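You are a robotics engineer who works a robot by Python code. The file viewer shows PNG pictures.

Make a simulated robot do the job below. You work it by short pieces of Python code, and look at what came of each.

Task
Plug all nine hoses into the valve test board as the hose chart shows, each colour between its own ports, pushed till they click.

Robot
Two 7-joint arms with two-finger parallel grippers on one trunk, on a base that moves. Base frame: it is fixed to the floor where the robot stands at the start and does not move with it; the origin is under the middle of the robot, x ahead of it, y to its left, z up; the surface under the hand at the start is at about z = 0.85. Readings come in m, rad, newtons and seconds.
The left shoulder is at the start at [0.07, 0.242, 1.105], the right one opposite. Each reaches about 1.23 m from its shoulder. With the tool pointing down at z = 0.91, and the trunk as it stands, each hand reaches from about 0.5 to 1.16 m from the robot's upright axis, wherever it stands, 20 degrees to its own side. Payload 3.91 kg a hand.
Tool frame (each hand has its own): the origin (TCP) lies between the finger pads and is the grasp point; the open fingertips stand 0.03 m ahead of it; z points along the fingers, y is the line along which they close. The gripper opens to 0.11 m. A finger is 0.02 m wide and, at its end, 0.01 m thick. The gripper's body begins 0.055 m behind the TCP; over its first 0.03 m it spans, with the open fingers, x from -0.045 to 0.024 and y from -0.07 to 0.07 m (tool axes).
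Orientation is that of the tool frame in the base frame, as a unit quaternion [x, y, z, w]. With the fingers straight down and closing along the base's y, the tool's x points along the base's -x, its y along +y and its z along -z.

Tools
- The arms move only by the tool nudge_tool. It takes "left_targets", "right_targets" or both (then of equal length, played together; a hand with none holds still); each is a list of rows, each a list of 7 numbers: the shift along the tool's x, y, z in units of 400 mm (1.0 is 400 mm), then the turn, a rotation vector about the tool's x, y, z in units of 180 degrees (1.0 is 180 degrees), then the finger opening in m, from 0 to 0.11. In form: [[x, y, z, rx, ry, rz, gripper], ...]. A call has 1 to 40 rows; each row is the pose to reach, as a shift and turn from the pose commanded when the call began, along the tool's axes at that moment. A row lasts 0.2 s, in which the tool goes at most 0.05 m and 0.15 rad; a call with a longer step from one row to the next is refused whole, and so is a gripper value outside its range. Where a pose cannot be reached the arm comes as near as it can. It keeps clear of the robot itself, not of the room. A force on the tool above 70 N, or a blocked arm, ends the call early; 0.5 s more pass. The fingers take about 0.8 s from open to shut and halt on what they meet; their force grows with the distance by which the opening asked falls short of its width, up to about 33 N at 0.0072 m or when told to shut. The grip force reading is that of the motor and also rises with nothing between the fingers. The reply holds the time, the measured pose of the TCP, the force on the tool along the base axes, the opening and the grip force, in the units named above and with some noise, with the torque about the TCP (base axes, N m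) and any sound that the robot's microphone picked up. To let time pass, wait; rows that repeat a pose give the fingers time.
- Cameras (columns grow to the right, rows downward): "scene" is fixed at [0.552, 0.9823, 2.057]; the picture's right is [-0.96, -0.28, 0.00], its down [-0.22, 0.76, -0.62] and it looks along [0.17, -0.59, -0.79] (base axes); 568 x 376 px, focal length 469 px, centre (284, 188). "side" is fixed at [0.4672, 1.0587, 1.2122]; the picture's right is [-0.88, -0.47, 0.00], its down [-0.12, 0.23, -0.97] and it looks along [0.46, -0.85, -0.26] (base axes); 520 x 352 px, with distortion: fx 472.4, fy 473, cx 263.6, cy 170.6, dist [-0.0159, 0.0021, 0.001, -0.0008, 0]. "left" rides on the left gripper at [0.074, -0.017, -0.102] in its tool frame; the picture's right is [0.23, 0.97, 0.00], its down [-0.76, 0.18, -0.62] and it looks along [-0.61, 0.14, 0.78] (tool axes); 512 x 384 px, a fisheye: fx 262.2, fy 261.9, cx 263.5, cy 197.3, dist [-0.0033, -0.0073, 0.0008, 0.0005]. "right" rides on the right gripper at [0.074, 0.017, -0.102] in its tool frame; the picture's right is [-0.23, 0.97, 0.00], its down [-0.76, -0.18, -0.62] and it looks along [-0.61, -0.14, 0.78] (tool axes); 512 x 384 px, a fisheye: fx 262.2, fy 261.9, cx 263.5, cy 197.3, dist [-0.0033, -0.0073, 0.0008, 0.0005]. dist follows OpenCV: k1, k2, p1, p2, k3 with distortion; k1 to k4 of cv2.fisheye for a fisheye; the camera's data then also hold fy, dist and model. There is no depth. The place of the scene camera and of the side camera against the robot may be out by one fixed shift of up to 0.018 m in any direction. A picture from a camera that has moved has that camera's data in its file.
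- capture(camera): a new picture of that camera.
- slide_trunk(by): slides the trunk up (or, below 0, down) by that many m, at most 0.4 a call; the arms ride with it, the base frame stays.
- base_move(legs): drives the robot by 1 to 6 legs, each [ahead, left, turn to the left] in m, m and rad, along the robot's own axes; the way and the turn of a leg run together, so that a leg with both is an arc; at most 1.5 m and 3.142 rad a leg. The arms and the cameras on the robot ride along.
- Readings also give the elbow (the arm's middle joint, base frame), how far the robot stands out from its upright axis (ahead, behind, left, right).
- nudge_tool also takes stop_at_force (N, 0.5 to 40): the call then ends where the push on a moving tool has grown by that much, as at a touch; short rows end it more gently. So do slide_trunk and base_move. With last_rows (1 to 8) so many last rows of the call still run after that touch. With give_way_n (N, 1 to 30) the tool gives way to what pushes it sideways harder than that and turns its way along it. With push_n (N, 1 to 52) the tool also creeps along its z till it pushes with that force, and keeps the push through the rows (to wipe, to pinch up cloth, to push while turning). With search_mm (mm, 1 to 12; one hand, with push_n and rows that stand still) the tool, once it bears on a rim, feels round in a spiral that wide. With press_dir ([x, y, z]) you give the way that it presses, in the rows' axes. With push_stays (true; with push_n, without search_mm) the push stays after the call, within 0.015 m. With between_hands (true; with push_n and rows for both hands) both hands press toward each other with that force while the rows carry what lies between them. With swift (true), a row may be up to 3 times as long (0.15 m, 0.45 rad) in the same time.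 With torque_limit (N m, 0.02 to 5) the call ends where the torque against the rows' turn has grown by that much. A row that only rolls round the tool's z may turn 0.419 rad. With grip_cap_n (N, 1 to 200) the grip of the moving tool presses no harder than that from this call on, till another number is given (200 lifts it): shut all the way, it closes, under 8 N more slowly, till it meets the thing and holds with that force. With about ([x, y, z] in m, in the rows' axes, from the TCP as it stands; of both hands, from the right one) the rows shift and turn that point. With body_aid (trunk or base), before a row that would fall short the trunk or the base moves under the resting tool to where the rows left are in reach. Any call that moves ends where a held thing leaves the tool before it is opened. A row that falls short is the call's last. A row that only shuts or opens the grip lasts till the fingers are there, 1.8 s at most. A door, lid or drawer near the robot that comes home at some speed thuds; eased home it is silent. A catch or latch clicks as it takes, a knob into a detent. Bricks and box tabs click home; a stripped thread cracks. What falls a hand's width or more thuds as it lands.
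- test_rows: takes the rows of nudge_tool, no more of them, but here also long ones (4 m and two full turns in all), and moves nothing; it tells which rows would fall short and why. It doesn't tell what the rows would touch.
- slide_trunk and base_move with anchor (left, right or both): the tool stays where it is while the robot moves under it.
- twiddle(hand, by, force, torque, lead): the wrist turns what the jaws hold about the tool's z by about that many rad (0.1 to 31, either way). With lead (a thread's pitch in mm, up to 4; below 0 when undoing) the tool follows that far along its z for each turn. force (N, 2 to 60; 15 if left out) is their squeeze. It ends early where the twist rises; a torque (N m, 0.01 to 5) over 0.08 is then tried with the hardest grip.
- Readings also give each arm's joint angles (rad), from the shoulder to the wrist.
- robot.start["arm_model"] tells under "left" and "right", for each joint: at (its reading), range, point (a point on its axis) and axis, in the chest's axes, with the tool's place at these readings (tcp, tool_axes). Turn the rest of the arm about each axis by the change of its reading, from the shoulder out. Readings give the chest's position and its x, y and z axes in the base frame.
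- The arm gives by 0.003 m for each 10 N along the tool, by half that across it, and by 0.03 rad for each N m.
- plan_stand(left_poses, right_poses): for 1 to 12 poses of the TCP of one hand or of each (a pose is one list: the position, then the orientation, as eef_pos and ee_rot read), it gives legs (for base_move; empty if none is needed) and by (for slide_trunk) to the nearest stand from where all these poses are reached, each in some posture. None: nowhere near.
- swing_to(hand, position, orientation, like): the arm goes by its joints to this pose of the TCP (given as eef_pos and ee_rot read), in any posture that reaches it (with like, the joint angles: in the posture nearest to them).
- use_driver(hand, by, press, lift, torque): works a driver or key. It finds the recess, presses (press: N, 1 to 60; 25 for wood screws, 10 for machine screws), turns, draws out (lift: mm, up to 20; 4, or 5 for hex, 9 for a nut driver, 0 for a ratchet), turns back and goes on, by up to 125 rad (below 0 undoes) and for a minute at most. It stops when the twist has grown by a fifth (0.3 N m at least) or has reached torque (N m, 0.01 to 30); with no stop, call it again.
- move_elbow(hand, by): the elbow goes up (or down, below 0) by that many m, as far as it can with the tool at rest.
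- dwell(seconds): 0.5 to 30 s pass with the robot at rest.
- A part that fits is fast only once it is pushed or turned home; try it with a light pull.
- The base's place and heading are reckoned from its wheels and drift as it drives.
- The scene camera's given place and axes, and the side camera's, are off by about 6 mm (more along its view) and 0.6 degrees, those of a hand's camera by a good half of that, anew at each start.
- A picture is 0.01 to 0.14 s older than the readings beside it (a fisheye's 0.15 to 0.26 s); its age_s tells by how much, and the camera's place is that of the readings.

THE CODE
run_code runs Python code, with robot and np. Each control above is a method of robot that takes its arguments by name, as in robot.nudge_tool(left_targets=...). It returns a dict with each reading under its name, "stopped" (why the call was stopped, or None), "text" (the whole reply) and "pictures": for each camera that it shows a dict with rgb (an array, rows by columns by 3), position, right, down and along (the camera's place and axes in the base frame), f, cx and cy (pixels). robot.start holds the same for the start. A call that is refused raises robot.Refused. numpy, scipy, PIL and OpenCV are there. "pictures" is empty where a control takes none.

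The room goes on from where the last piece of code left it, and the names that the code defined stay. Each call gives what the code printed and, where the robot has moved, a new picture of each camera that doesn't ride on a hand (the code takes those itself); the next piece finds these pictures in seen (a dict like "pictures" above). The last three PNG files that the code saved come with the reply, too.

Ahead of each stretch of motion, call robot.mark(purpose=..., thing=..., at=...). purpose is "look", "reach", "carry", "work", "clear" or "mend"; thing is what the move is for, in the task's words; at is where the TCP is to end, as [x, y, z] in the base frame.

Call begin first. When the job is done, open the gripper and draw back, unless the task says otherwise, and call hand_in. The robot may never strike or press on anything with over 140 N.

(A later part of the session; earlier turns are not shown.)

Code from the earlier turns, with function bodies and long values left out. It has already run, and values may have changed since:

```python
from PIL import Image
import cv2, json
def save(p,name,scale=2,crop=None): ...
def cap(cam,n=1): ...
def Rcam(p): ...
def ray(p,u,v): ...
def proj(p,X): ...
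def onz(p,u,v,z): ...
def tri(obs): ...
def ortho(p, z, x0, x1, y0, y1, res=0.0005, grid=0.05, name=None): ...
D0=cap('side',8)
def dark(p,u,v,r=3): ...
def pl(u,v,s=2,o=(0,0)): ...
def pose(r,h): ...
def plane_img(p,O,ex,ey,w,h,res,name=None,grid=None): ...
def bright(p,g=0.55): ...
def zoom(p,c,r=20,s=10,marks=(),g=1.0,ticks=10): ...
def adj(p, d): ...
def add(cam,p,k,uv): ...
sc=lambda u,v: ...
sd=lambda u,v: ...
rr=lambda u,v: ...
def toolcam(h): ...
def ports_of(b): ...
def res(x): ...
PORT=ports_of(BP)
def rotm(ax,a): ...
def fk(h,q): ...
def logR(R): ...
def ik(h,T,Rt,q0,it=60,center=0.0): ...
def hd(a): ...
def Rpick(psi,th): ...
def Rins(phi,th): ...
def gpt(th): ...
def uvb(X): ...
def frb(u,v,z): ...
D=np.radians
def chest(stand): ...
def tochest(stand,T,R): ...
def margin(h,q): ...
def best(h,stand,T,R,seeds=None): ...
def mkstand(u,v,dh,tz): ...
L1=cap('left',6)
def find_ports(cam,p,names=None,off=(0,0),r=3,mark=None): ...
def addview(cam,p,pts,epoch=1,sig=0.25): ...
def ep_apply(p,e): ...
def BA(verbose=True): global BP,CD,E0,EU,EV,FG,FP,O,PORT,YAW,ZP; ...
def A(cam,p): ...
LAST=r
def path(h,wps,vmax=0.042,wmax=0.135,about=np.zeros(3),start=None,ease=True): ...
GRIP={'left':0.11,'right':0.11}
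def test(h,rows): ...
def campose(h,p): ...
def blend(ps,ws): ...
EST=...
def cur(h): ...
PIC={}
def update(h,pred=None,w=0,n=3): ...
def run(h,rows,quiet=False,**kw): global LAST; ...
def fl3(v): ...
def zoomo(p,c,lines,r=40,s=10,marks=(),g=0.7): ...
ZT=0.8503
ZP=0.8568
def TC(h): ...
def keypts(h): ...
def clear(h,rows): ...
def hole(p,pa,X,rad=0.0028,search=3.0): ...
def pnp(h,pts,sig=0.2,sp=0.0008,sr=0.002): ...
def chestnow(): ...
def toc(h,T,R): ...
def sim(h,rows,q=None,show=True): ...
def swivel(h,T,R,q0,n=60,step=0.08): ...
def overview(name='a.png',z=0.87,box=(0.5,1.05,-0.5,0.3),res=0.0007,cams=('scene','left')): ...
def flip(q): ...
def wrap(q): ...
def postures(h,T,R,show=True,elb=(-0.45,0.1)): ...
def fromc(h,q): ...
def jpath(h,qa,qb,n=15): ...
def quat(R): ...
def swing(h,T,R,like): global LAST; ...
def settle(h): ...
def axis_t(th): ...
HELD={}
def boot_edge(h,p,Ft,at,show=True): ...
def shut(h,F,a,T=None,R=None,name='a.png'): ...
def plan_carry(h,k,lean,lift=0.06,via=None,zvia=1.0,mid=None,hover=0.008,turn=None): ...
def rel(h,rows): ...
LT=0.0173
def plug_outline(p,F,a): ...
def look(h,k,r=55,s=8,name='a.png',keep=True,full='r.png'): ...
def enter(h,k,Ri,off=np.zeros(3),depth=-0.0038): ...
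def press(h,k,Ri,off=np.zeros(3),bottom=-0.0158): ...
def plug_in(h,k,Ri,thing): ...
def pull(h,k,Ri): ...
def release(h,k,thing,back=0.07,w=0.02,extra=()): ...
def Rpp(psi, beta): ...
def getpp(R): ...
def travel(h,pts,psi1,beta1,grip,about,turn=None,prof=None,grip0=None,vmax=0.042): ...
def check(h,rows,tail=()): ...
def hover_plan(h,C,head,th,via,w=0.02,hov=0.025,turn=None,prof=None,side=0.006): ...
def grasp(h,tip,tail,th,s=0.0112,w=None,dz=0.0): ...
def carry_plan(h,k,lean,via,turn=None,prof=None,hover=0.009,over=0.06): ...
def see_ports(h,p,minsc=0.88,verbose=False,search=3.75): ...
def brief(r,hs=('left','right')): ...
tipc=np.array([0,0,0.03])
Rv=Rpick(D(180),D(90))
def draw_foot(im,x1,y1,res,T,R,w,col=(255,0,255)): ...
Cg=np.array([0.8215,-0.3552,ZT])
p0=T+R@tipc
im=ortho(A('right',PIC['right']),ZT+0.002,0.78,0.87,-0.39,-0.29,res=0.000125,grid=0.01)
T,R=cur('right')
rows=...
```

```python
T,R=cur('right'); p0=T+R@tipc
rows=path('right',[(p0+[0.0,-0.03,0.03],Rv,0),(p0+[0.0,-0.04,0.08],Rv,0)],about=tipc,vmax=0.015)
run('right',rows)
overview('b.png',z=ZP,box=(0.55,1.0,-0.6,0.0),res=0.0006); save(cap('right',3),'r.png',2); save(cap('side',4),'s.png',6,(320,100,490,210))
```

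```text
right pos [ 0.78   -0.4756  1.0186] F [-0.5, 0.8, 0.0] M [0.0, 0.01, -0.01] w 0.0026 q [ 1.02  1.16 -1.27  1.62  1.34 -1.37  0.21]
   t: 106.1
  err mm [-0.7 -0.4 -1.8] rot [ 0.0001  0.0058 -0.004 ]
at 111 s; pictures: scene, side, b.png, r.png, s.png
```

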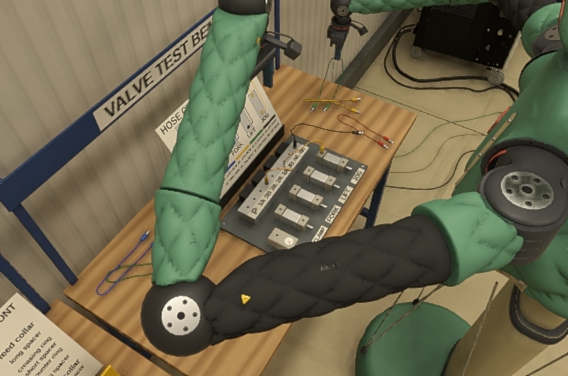

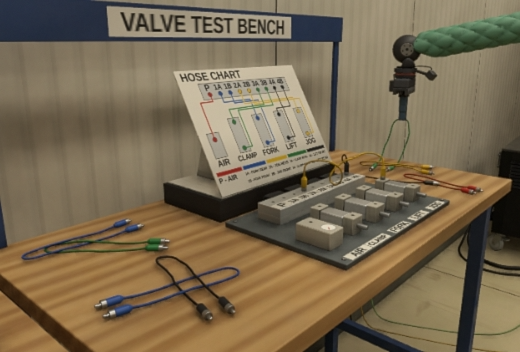

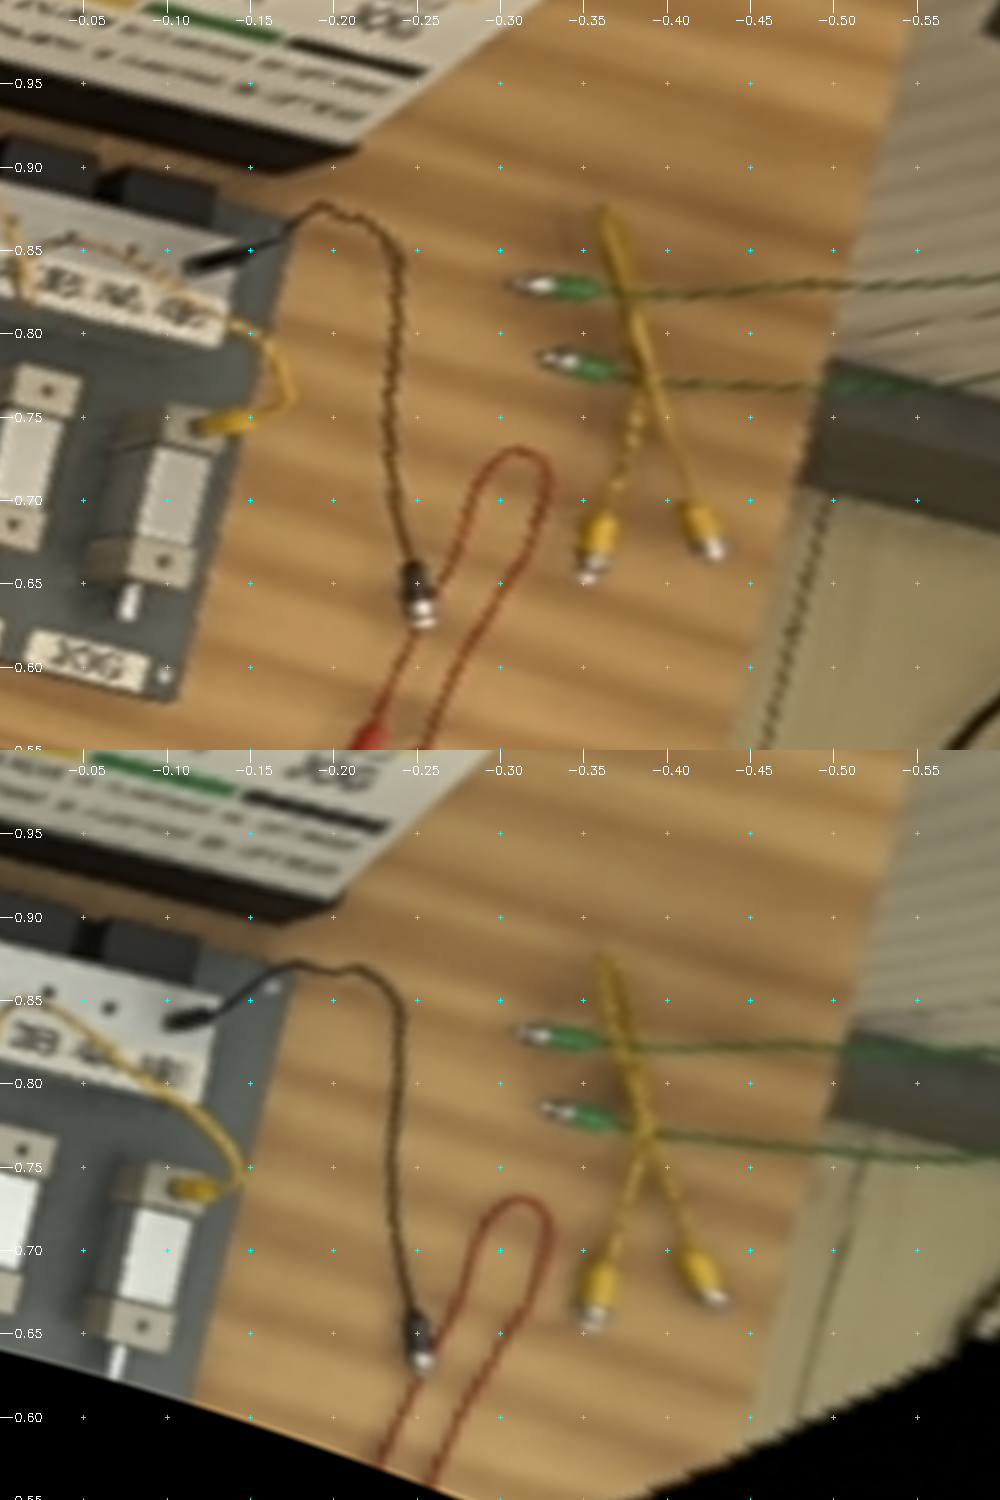

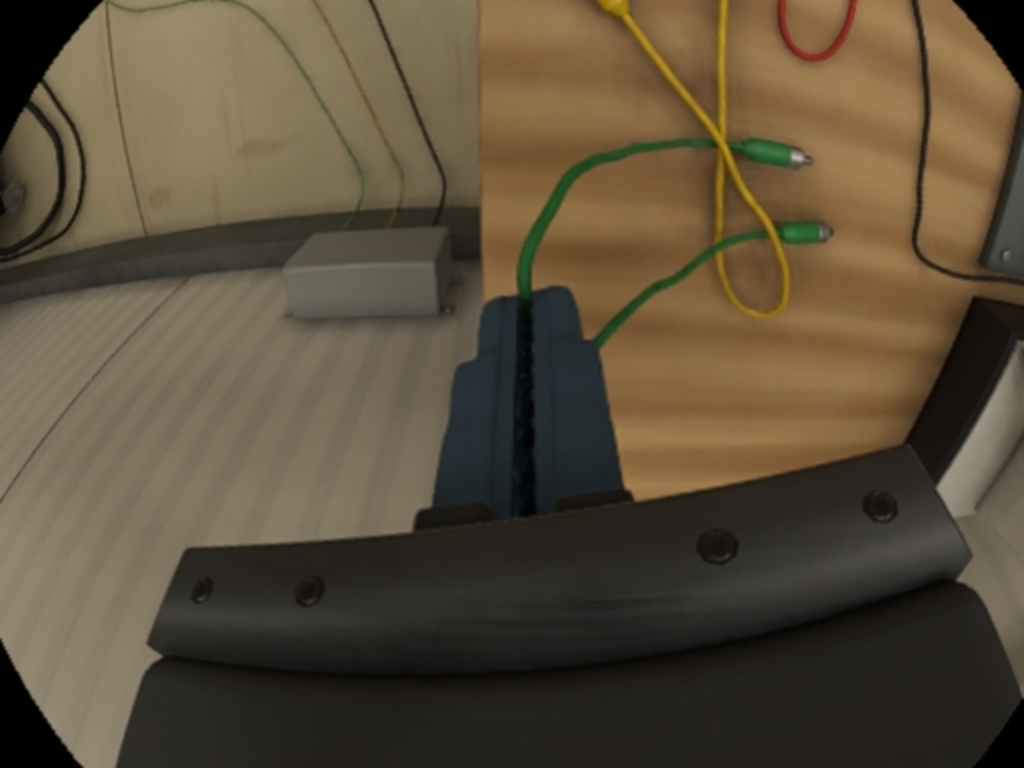

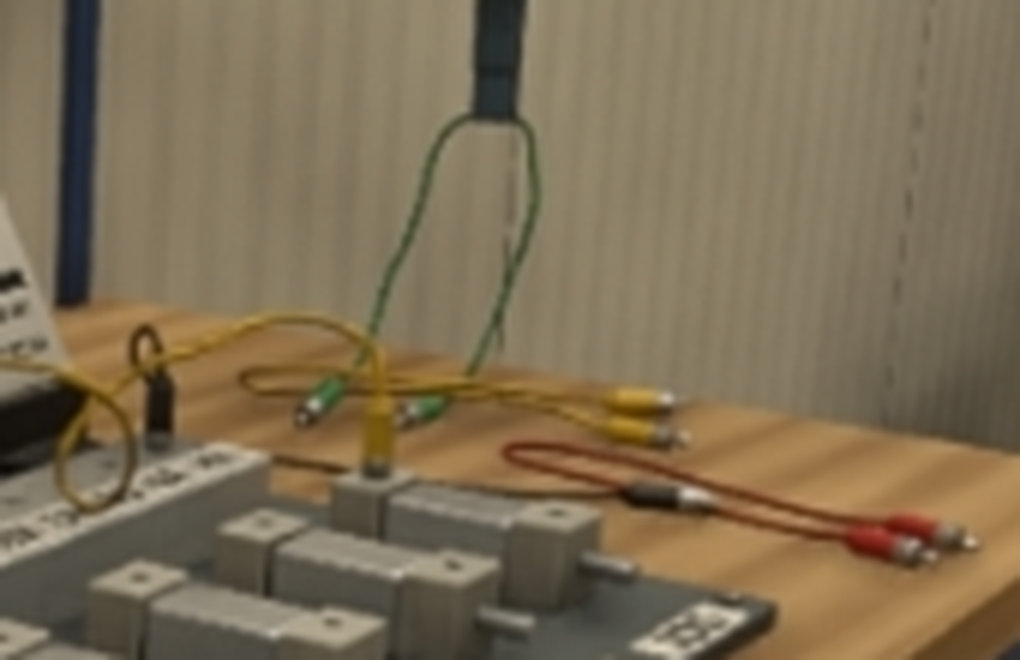

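```python
T,R=cur('right'); p0=T+R@tipc
rows=path('right',[(p0+[0.005,0.015,0.06],Rv,0),(p0+[0.015,0.05,0.125],Rv,0)],about=tipc,vmax=0.015)
run('right',rows)
overview('b.png',z=ZP,box=(0.55,1.0,-0.6,0.0),res=0.0006,cams=('scene',)); save(cap('right',1),'r.png',2); save(cap('side',2),'s.png',6,(320,70,490,210))
```

```text
right pos [ 0.7949 -0.4245  1.1434] F [-0.5, -0.1, -0.6] M [-0.03, -0.03, 0.01] w 0.0026 q [ 1.15  1.16 -1.22  1.75  1.4  -1.55  0.31]
   t: 116.1
  err mm [ 0.1  0.9 -0.2] rot [ 0.0023 -0.0028  0.0035]
at 119 s; pictures: scene, side, b.png, r.png, s.png
```

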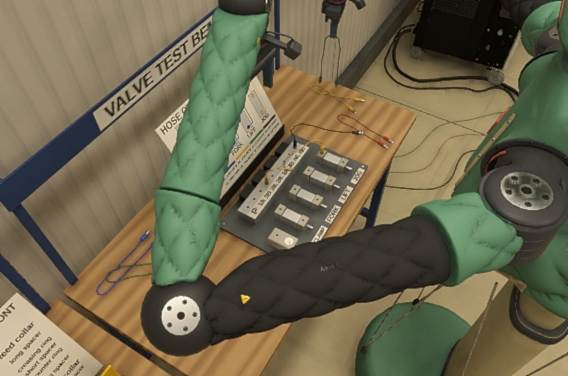

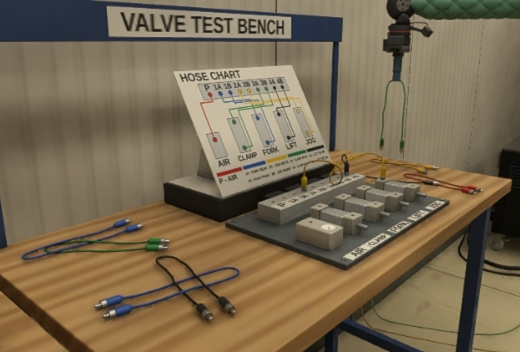

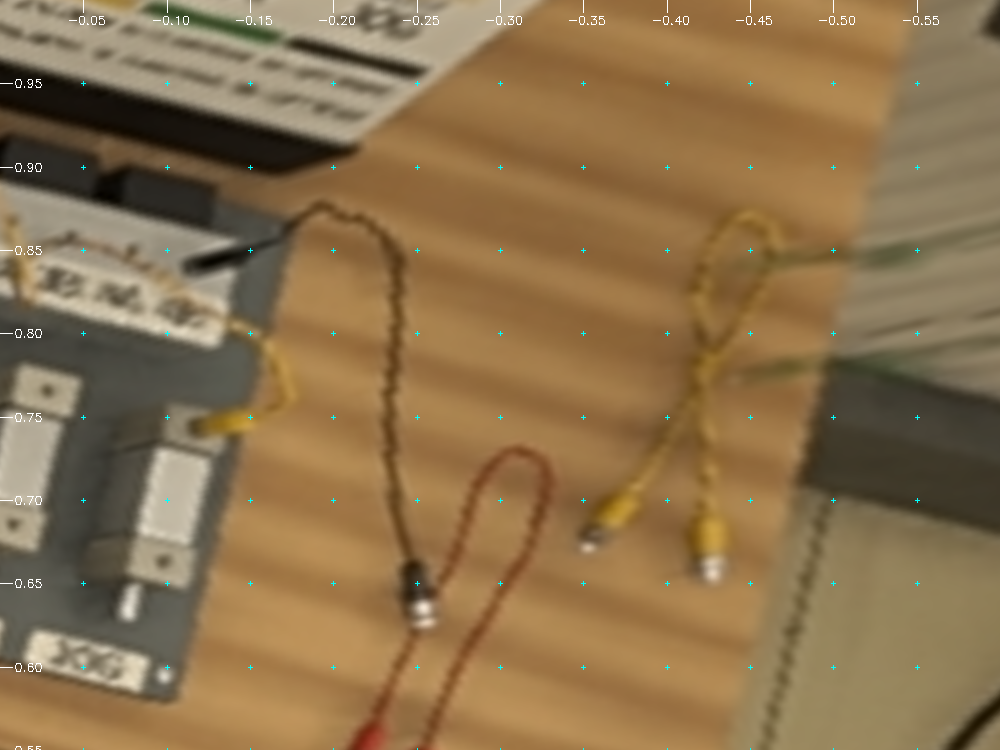

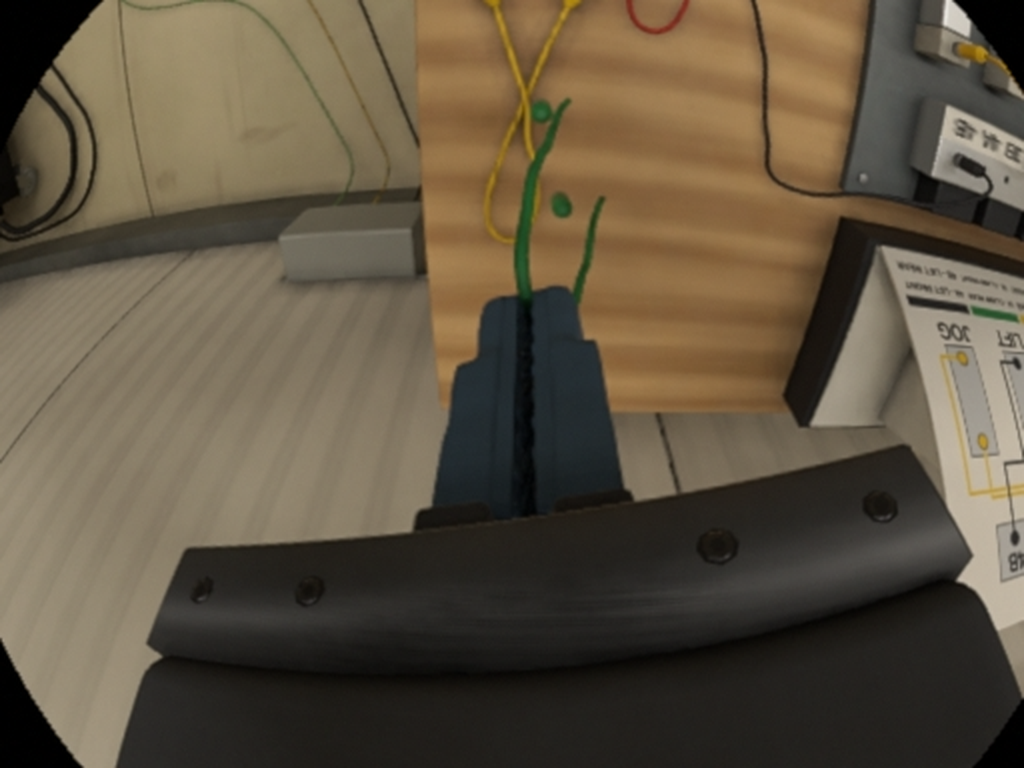

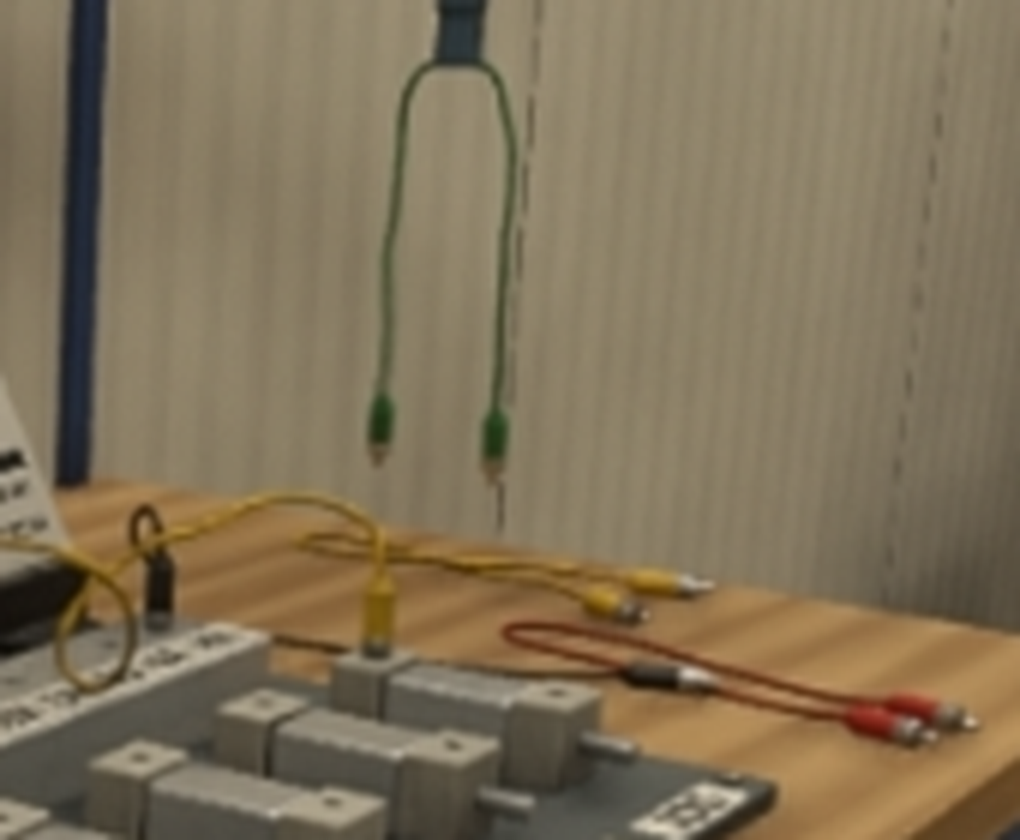

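```python
def bestmargin(h,C,head,th,branch=-1):
    R=Rpick(D(head),th); Tc,Rc=toc(h,np.array([C[0],C[1],ZP])-R@gpt(th),R); b=-1
    for q0 in ([1,0.9,-1.4,1.6,0.3,-1.2,-1],[1,0.9,-1.4,1.6,1.8,-1.2,0.6],[0.5,0.5,-0.6,1.6,-1.3,-1.2,0],[1,0.9,-1.4,1.6,0.3,-1.2,1.5]):
        q,e=ik(h,Tc,Rc,q0 if branch<0 else flip(q0),it=45,center=0.3)
        if e<1e-3 and q[5]*branch>0: b=max(b,margin(h,q).min())
    return b
for h,C in (('right',(0.80,-0.30)),('right',(0.67,-0.30)),('right',(0.95,-0.36)),('left',(0.80,-0.30))):
    print(h,C,' '.join('%d:%.2f'%(hh,bestmargin(h,C,hh,D(42))) for hh in range(-180,180,30)))
```

```text
right (0.8, -0.3) -180:0.24 -150:0.25 -120:0.27 -90:0.32 -60:0.53 -30:0.61 0:0.65 30:0.47 60:0.96 90:0.74 120:0.47 150:0.30
right (0.67, -0.3) -180:0.30 -150:0.26 -120:0.24 -90:0.25 -60:0.45 -30:0.41 0:0.46 30:0.58 60:0.74 90:0.79 120:0.58 150:0.38
right (0.95, -0.36) -180:-1.00 -150:0.20 -120:0.33 -90:0.47 -60:0.72 -30:0.96 0:0.80 30:0.74 60:0.91 90:0.55 120:-1.00 150:-1.00
left (0.8, -0.3) -180:-1.00 -150:0.19 -120:0.39 -90:0.30 -60:0.42 -30:0.31 0:0.15 30:-1.00 60:-1.00 90:-1.00 120:-1.00 150:-1.00
at 119 s; pictures: none, as the robot has not moved
```

```python
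pts=[np.array([0.785,-0.36,1.105]),np.array([0.775,-0.32,1.085])]+[np.array([0.775+0.215*np.sin(a_),-0.32,0.853+0.21*np.cos(a_)]) for a_ in D(np.array([8,25,45,65,80,88]))]
rows=travel('right',pts,D(270),D(90),0,tipc,prof=[0.6,1,1,1,1,1,1,1],vmax=0.022)
if check('right',rows):
    robot.mark(purpose='mend',thing='green hose, laid down free',at=fl3(rows[-1][0]))
    run('right',rows)
    overview('b.png',z=ZP,box=(0.55,1.05,-0.55,0.05),res=0.0006,cams=('left',)); save(cap('right',1),'r.png',2)
```

```text
yaw 90 pitch -0
sim end [ 1.07  0.64 -1.38  1.13  1.25 -1.3  -1.32] min margin 0.46 j6 row 0 maxerr 0.0002
clear body/fingers/chart [0.0953 0.0103 0.1829] [28 28 28] 29
29 rows: every row is in reach
right pos [ 0.9878 -0.3215  0.892 ] F [0.0, 1.0, 0.5] M [0.0, 0.0, -0.01] w 0.0026 q [ 1.08  0.66 -1.39  1.15  1.25 -1.29 -1.31]
   t: 127.8
  err mm [-1.4 -2.1  0.6] rot [-0.0036  0.0004 -0.0032]
at 128 s; pictures: scene, side, b.png, r.png
```

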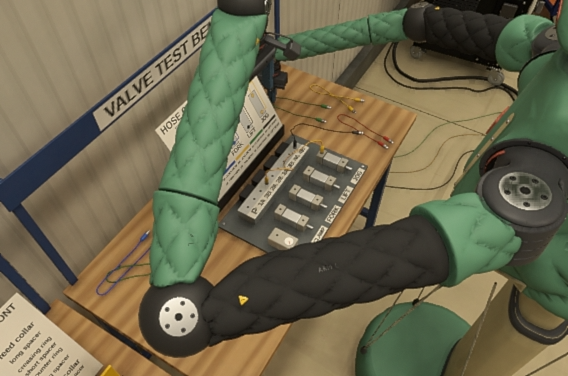

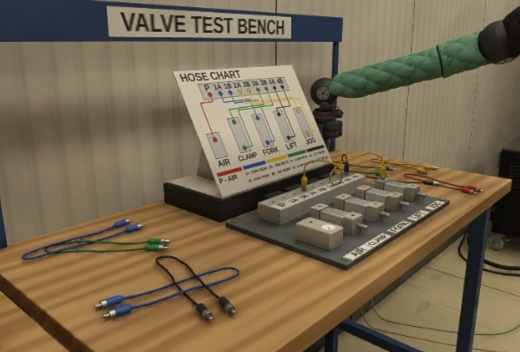

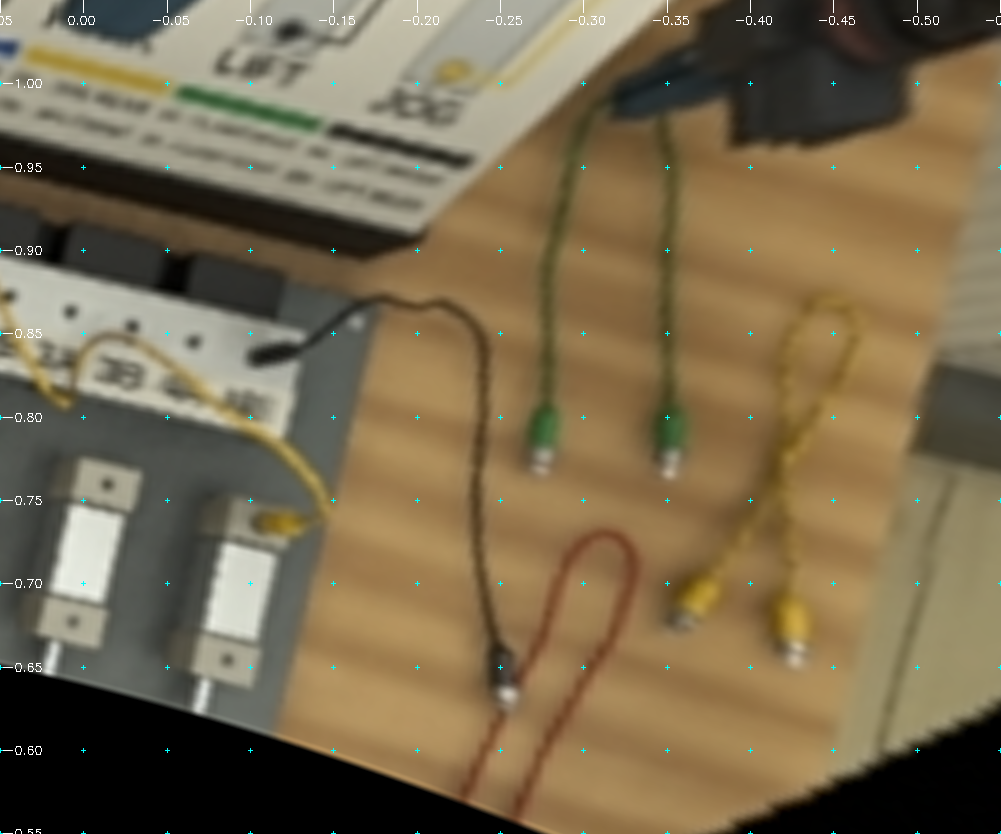

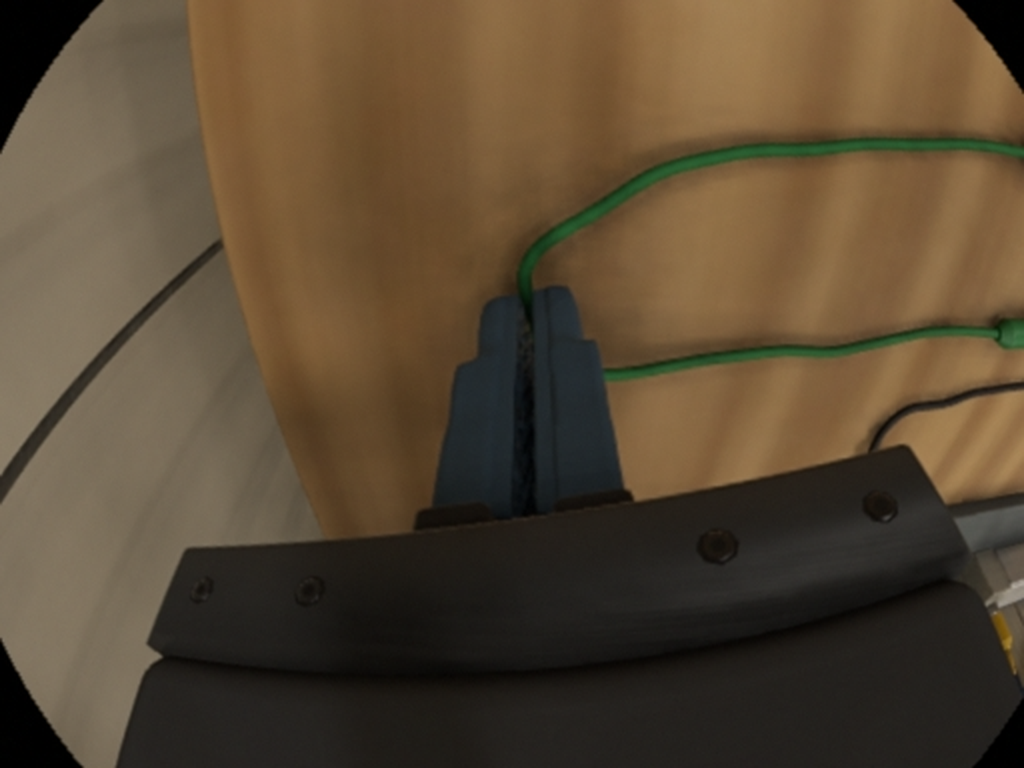

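```python
T,R=cur('right'); th=D(42); gg=gpt(th)
pre=[(T+[0,0,-0.004],R,0.008),(T+[0,0,-0.004],R,0.014)]
EST_=EST['right']; GRIP['right']=0.014
p0=T+R@gg; Cb=np.array([0.660,-0.250])
rows,ok,at_=hover_plan('right',Cb,188,th,[p0+[0,0,0.05],np.array([0.84,-0.30,0.96])],hov=0.022)
if ok:
    robot.mark(purpose='reach',thing='black hose, second plug',at=fl3(at_)); run('right',pre+rows); settle('right')
    ortho(A('right',PIC['right']),ZP,0.60,0.72,-0.31,-0.19,res=0.00014,grid=0.01,name='a.png'); save(PIC['right'],'r.png',2)
```

```text
yaw -82 pitch -48
sim end [ 0.94  0.83 -1.51  1.6   1.48 -1.94  0.46] min margin 0.00 j6 row 11 maxerr 0.0001
clear body/fingers/chart [0.0543 0.0234 0.0752] [15 15  7] 16
17 rows: every row is in reach
right pos [ 0.6768 -0.247   0.9017] F [0.9, 0.2, 0.3] M [0.0, -0.01, -0.02] w 0.0198 q [ 1.24  0.83 -1.89  1.64  1.67 -1.76  0.48]
   t: 132.0
  err mm [1.4 0.4 0.1] rot [ 0.0036 -0.007  -0.0013]
{}
at 132 s; pictures: scene, side, a.png, r.png
```

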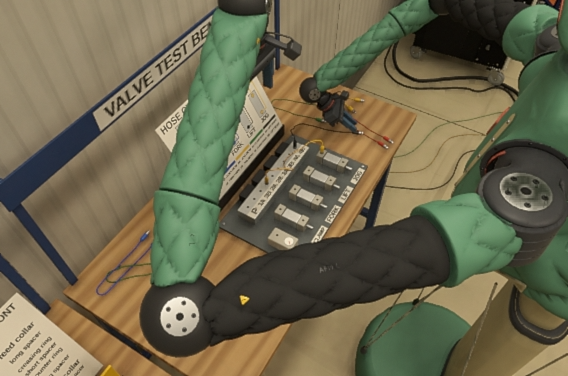

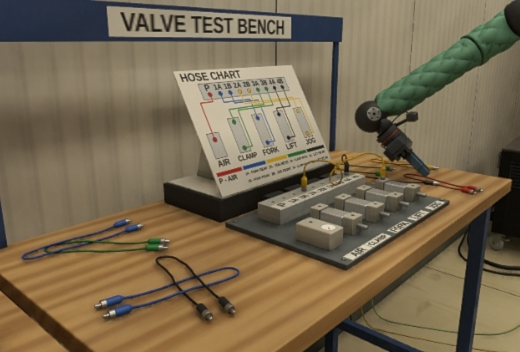

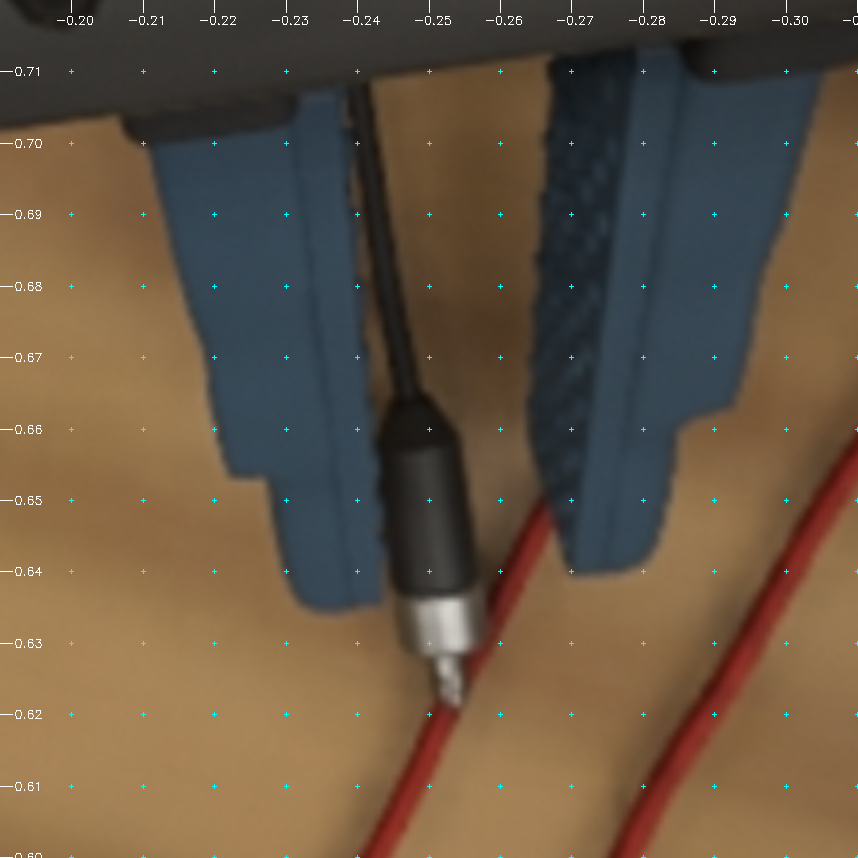

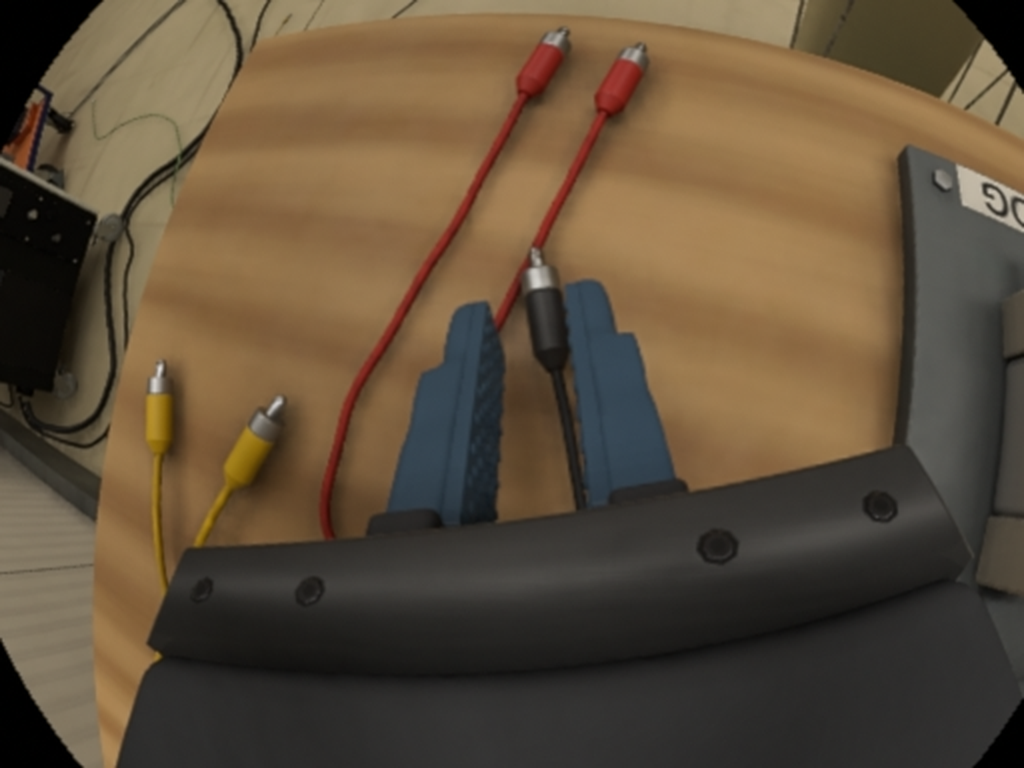

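```python
Rg=Rpick(D(188),th); Gp=np.array([0.6775,-0.245,ZT+0.0053+0.0008])
rows=path('right',[(Gp+[0,0,0.010],Rg,0.012),(Gp,Rg,0.012)],about=gg,vmax=0.01)
rows+=path('right',[(Gp+[0.003,0.024,0],Rg,0.012)],about=gg,vmax=0.008,start=rows[-1])
robot.mark(purpose='mend',thing='black hose plug off the red hose',at=fl3(rows[-1][0]))
run('right',rows,stop_at_force=6); settle('right')
ortho(A('right',PIC['right']),ZP,0.60,0.70,-0.28,-0.18,res=0.000125,grid=0.01,name='a.png'); print(cur('right')[0]+cur('right')[1]@gg)
```

```text
right pos [ 0.6963 -0.2167  0.879 ] F [0.3, 0.5, 0.3] M [0.01, 0.05, -0.01] w 0.0117 q [ 1.21  0.75 -1.89  1.57  1.68 -1.75  0.49]
   t: 135.1
  err mm [0.3 1.2 0.1] rot [ 0.0022  0.0038 -0.0011]
{}
[ 0.6806 -0.2206  0.8565]
at 135 s; pictures: scene, side, a.png
```

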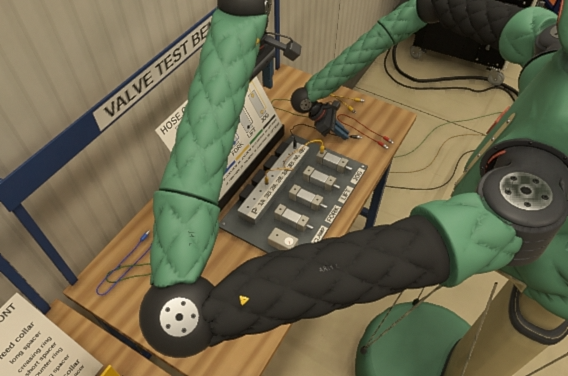

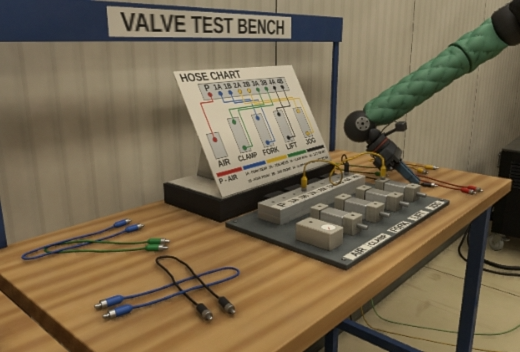

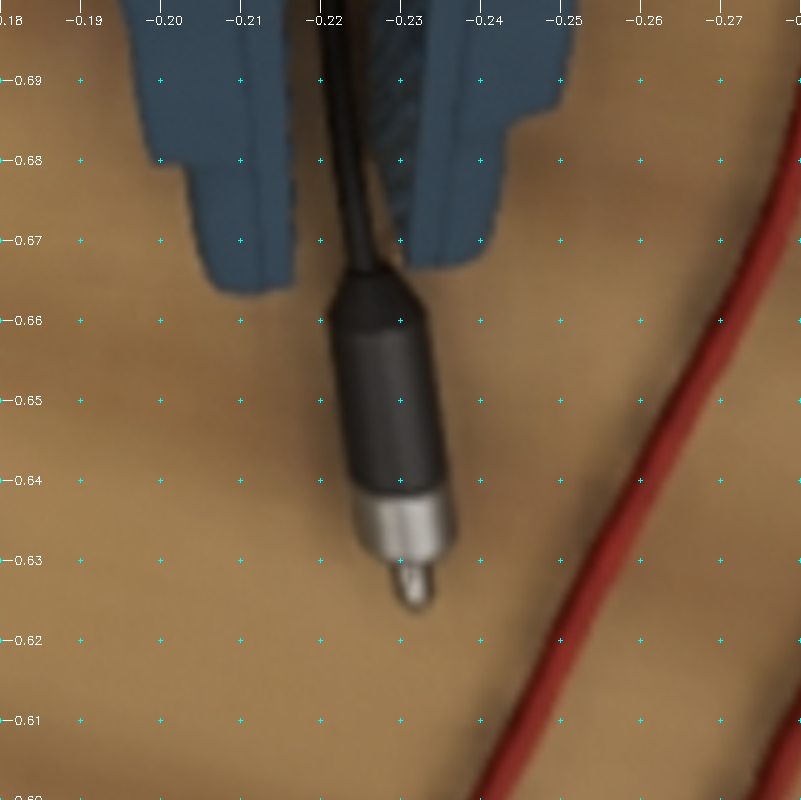

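```python
def grasp(h,tip,tail,th,s=0.0112,w=None,dz=0.0,slide=False):
    tip=np.r_[tip,ZP+dz]; tail=np.r_[tail,ZP+dz]; a=(tip-tail)/np.linalg.norm(tip-tail); print('len',np.linalg.norm(tip-tail),'head',np.degrees(np.arctan2(a[1],a[0])))
    F=(tip+tail)/2+a*(0.0255-LT)/2; gg=gpt(th); Rg=Rpick(np.arctan2(a[1],a[0]),th); G=F-s*a; G[2]=ZT+0.0053+0.0006+dz; w=w or GRIP[h]
    rows=path(h,[(G-0.025*a if slide else G+[0,0,0.012],Rg,w),(G,Rg,w)],about=gg,vmax=0.008)
    run(h,rows); settle(h)
    Image.fromarray(zoomo(PIC[h],(263,165),plug_outline(A(h,PIC[h]),F,a),r=48,s=8)).save('b.png')
    T,R=cur(h); e=G-(T+R@gg); Fz=LAST[h+'_ft_force'][2]; print('left to go mm',np.round(e*1e3,1))
    if LAST['stopped'] or Fz>6 or e[2]<-0.002: print('CHECK'); return None
    if Fz>2: shut(h,F,a,T+[0,0,Fz/4000],R)
    elif e[2]<-0.0007: shut(h,F,a,T+[0,0,e[2]],R)
    else: shut(h,F,a)
    H=HELD[h]; H['tip']=H['Ft']+LT*H['at']; return H
robot.mark(purpose='reach',thing='black hose, second plug',at=[0.667,-0.226,0.879])
H=grasp('right',(0.6233,-0.2322),(0.6665,-0.2261),th,w=0.023,slide=True)
rows,Ri,ok=carry_plan('right','LIFTr',5,[(0,0,0.05),frb(0.22,-0.13,1.0)],prof=[0.08,0.6,1,1],over=0.075)
```

```text
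len 0.04362854570118057 head -171.96275944380946
right pos [ 0.6677 -0.2267  0.8783] F [0.3, -0.2, -0.2] M [0.02, 0.02, 0.01] w 0.0228 q [ 1.2   0.8  -1.9   1.63  1.66 -1.74  0.51]
   t: 136.5
  err mm [-0.2 -1.2 -0.4] rot [-0.0047  0.002  -0.0025]
{}
left to go mm [0.1 0.4 0.1]
right pos [ 0.6677 -0.2271  0.8779] F [-0.5, -0.3, -0.5] M [-0.03, 0.03, 0.02] w 0.0117 q [ 1.2   0.8  -1.9   1.63  1.65 -1.74  0.5 ]
   t: 137.3
  err mm [-0.1 -1.2 -0.6] rot [-0.0032  0.0032  0.007 ]
{}
ds -0.0001 axis over low corner 0.0065 edge ahead of low corner 0.0108
yaw -17 pitch 90
sim end [ 1.05  0.72 -1.84  2.16  0.11 -1.33  1.69] min margin 0.22 j4 row 10 maxerr 0.0002
clear body/fingers/chart [0.0533 0.0194 0.0845] [0 0 0] 16
19 rows: every row is in reach
at 137 s; pictures: scene, side, b.png, a.png
```

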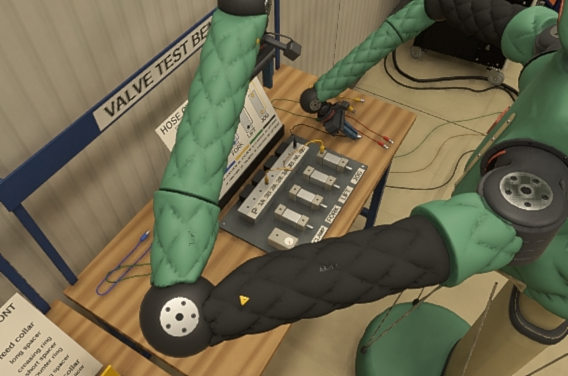

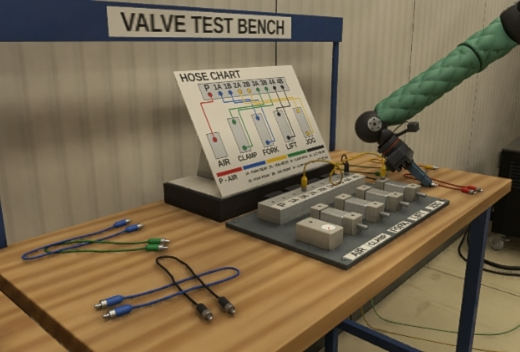

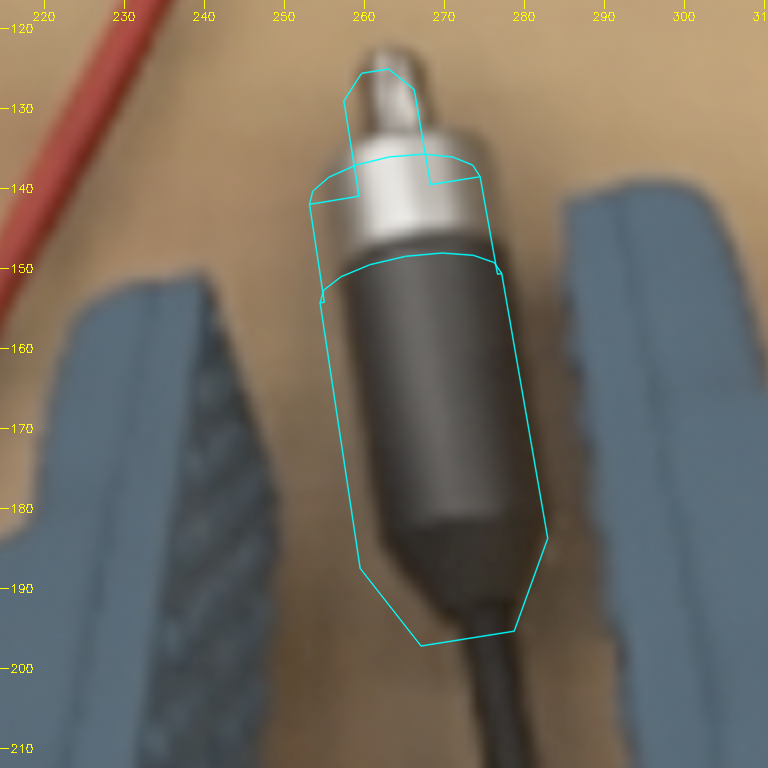

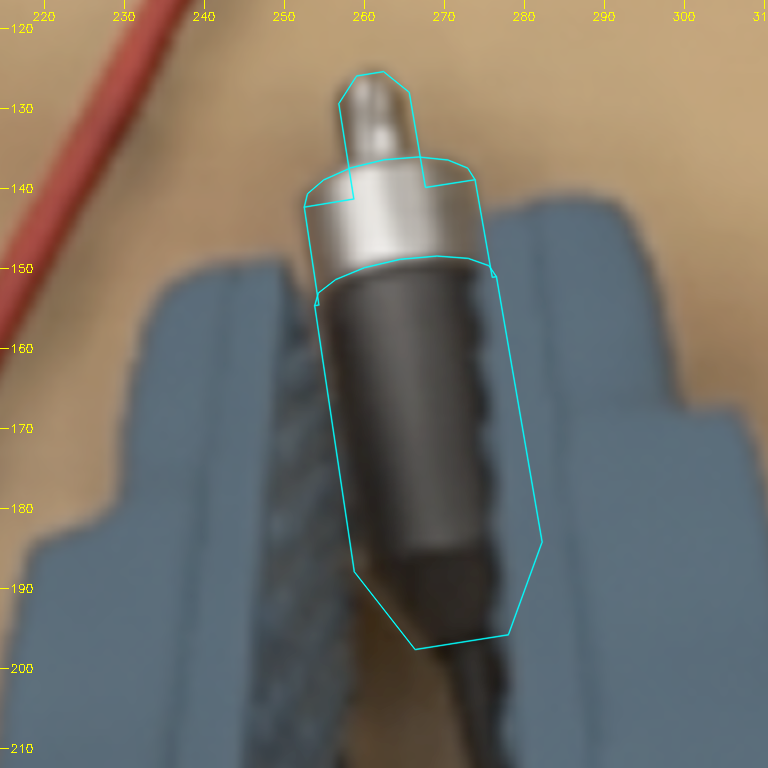

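```python
robot.mark(purpose='carry',thing='black hose to LIFT rear port',at=fl3(PORT['LIFTr']-Ri@H['tip']))
run('right',rows); _=look('right','LIFTr')
```

```text
right pos [0.7372 0.0084 0.9545] F [0.4, 0.4, -0.3] M [0.01, 0.04, 0.03] w 0.0116 q [ 1.07  0.74 -1.82  2.21  0.15 -1.36  1.67]
   t: 141.6
  err mm [-0.6 -1.5  2.9] rot [-0.003  -0.0001 -0.0016]
pnp n 7 d mm [-0.7  1.2 -0.2] rot [ 0.0012 -0.0003  0.0012] rms 0.10 max 0.24
tip mm [-1.2 -0.5 11.7]
at 142 s; pictures: scene, side, a.png, r.png
```

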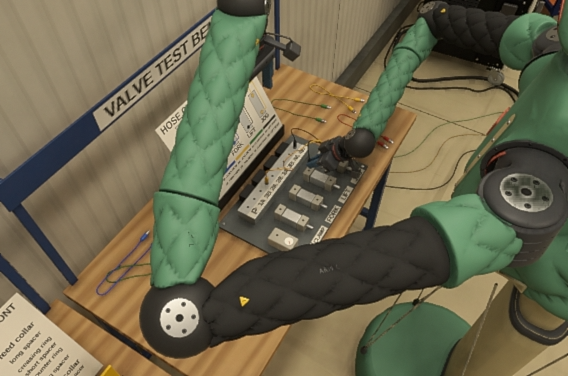

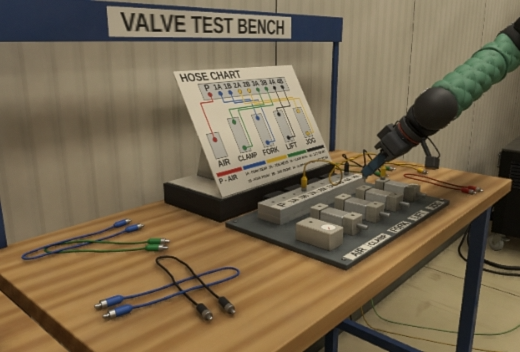

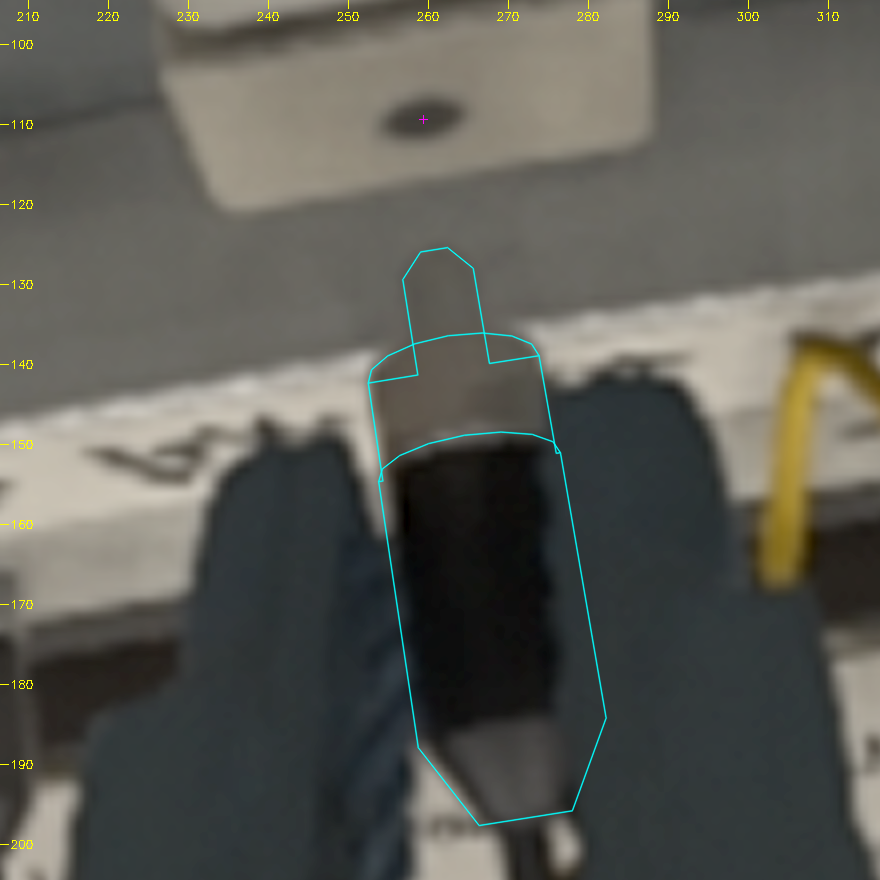

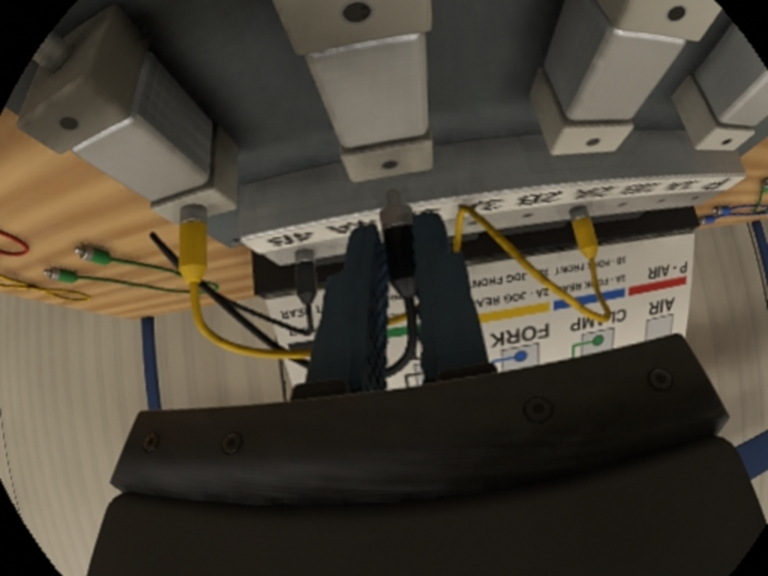

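```python
ok=plug_in('right','LIFTr',Ri,'black hose into LIFT rear port')
if ok:
    release('right','LIFTr','black hose at LIFT rear port',back=0.08); save(PIC['right'],'r.png',1.5)
    a=np.array(Image.fromarray(bright(L1,0.8)['rgb']).crop((330,55,450,185)).resize((840,910),Image.LANCZOS))
    update('left',EST['left'],8,n=10)
    b=np.array(Image.fromarray(bright(PIC['left'],0.8)['rgb']).crop((270,110,354,201)).resize((840,910),Image.LANCZOS))
    Image.fromarray(np.hstack([a,b])).save('b.png')
    save(bright(D0,0.8),'c.png',7,(10,210,250,330))
```

```text
right pos [0.7389 0.0094 0.941 ] F [-1.6, -0.4, 1.0] M [0.0, 0.03, 0.01] w 0.0116 q [ 1.05  0.73 -1.82  2.18  0.14 -1.35  1.67]
   t: 143.8 ; stopped in row 8 (right hand): the force on the tool changed by as much as was asked; the commanded pose now lies on the row's line, as far along as the tool got
  err mm [0.9 0.2 2.1] rot [-0.0026  0.0029 -0.0018]
pnp n 5 d mm [-0.6 -0.4  0.4] rot [ 0.     -0.0012  0.0013] rms 0.14 max 0.26
tip mm [ 0.2 -0.3 -1.3]
NOT IN HOLE
at 144 s; pictures: scene, side, a.png
```

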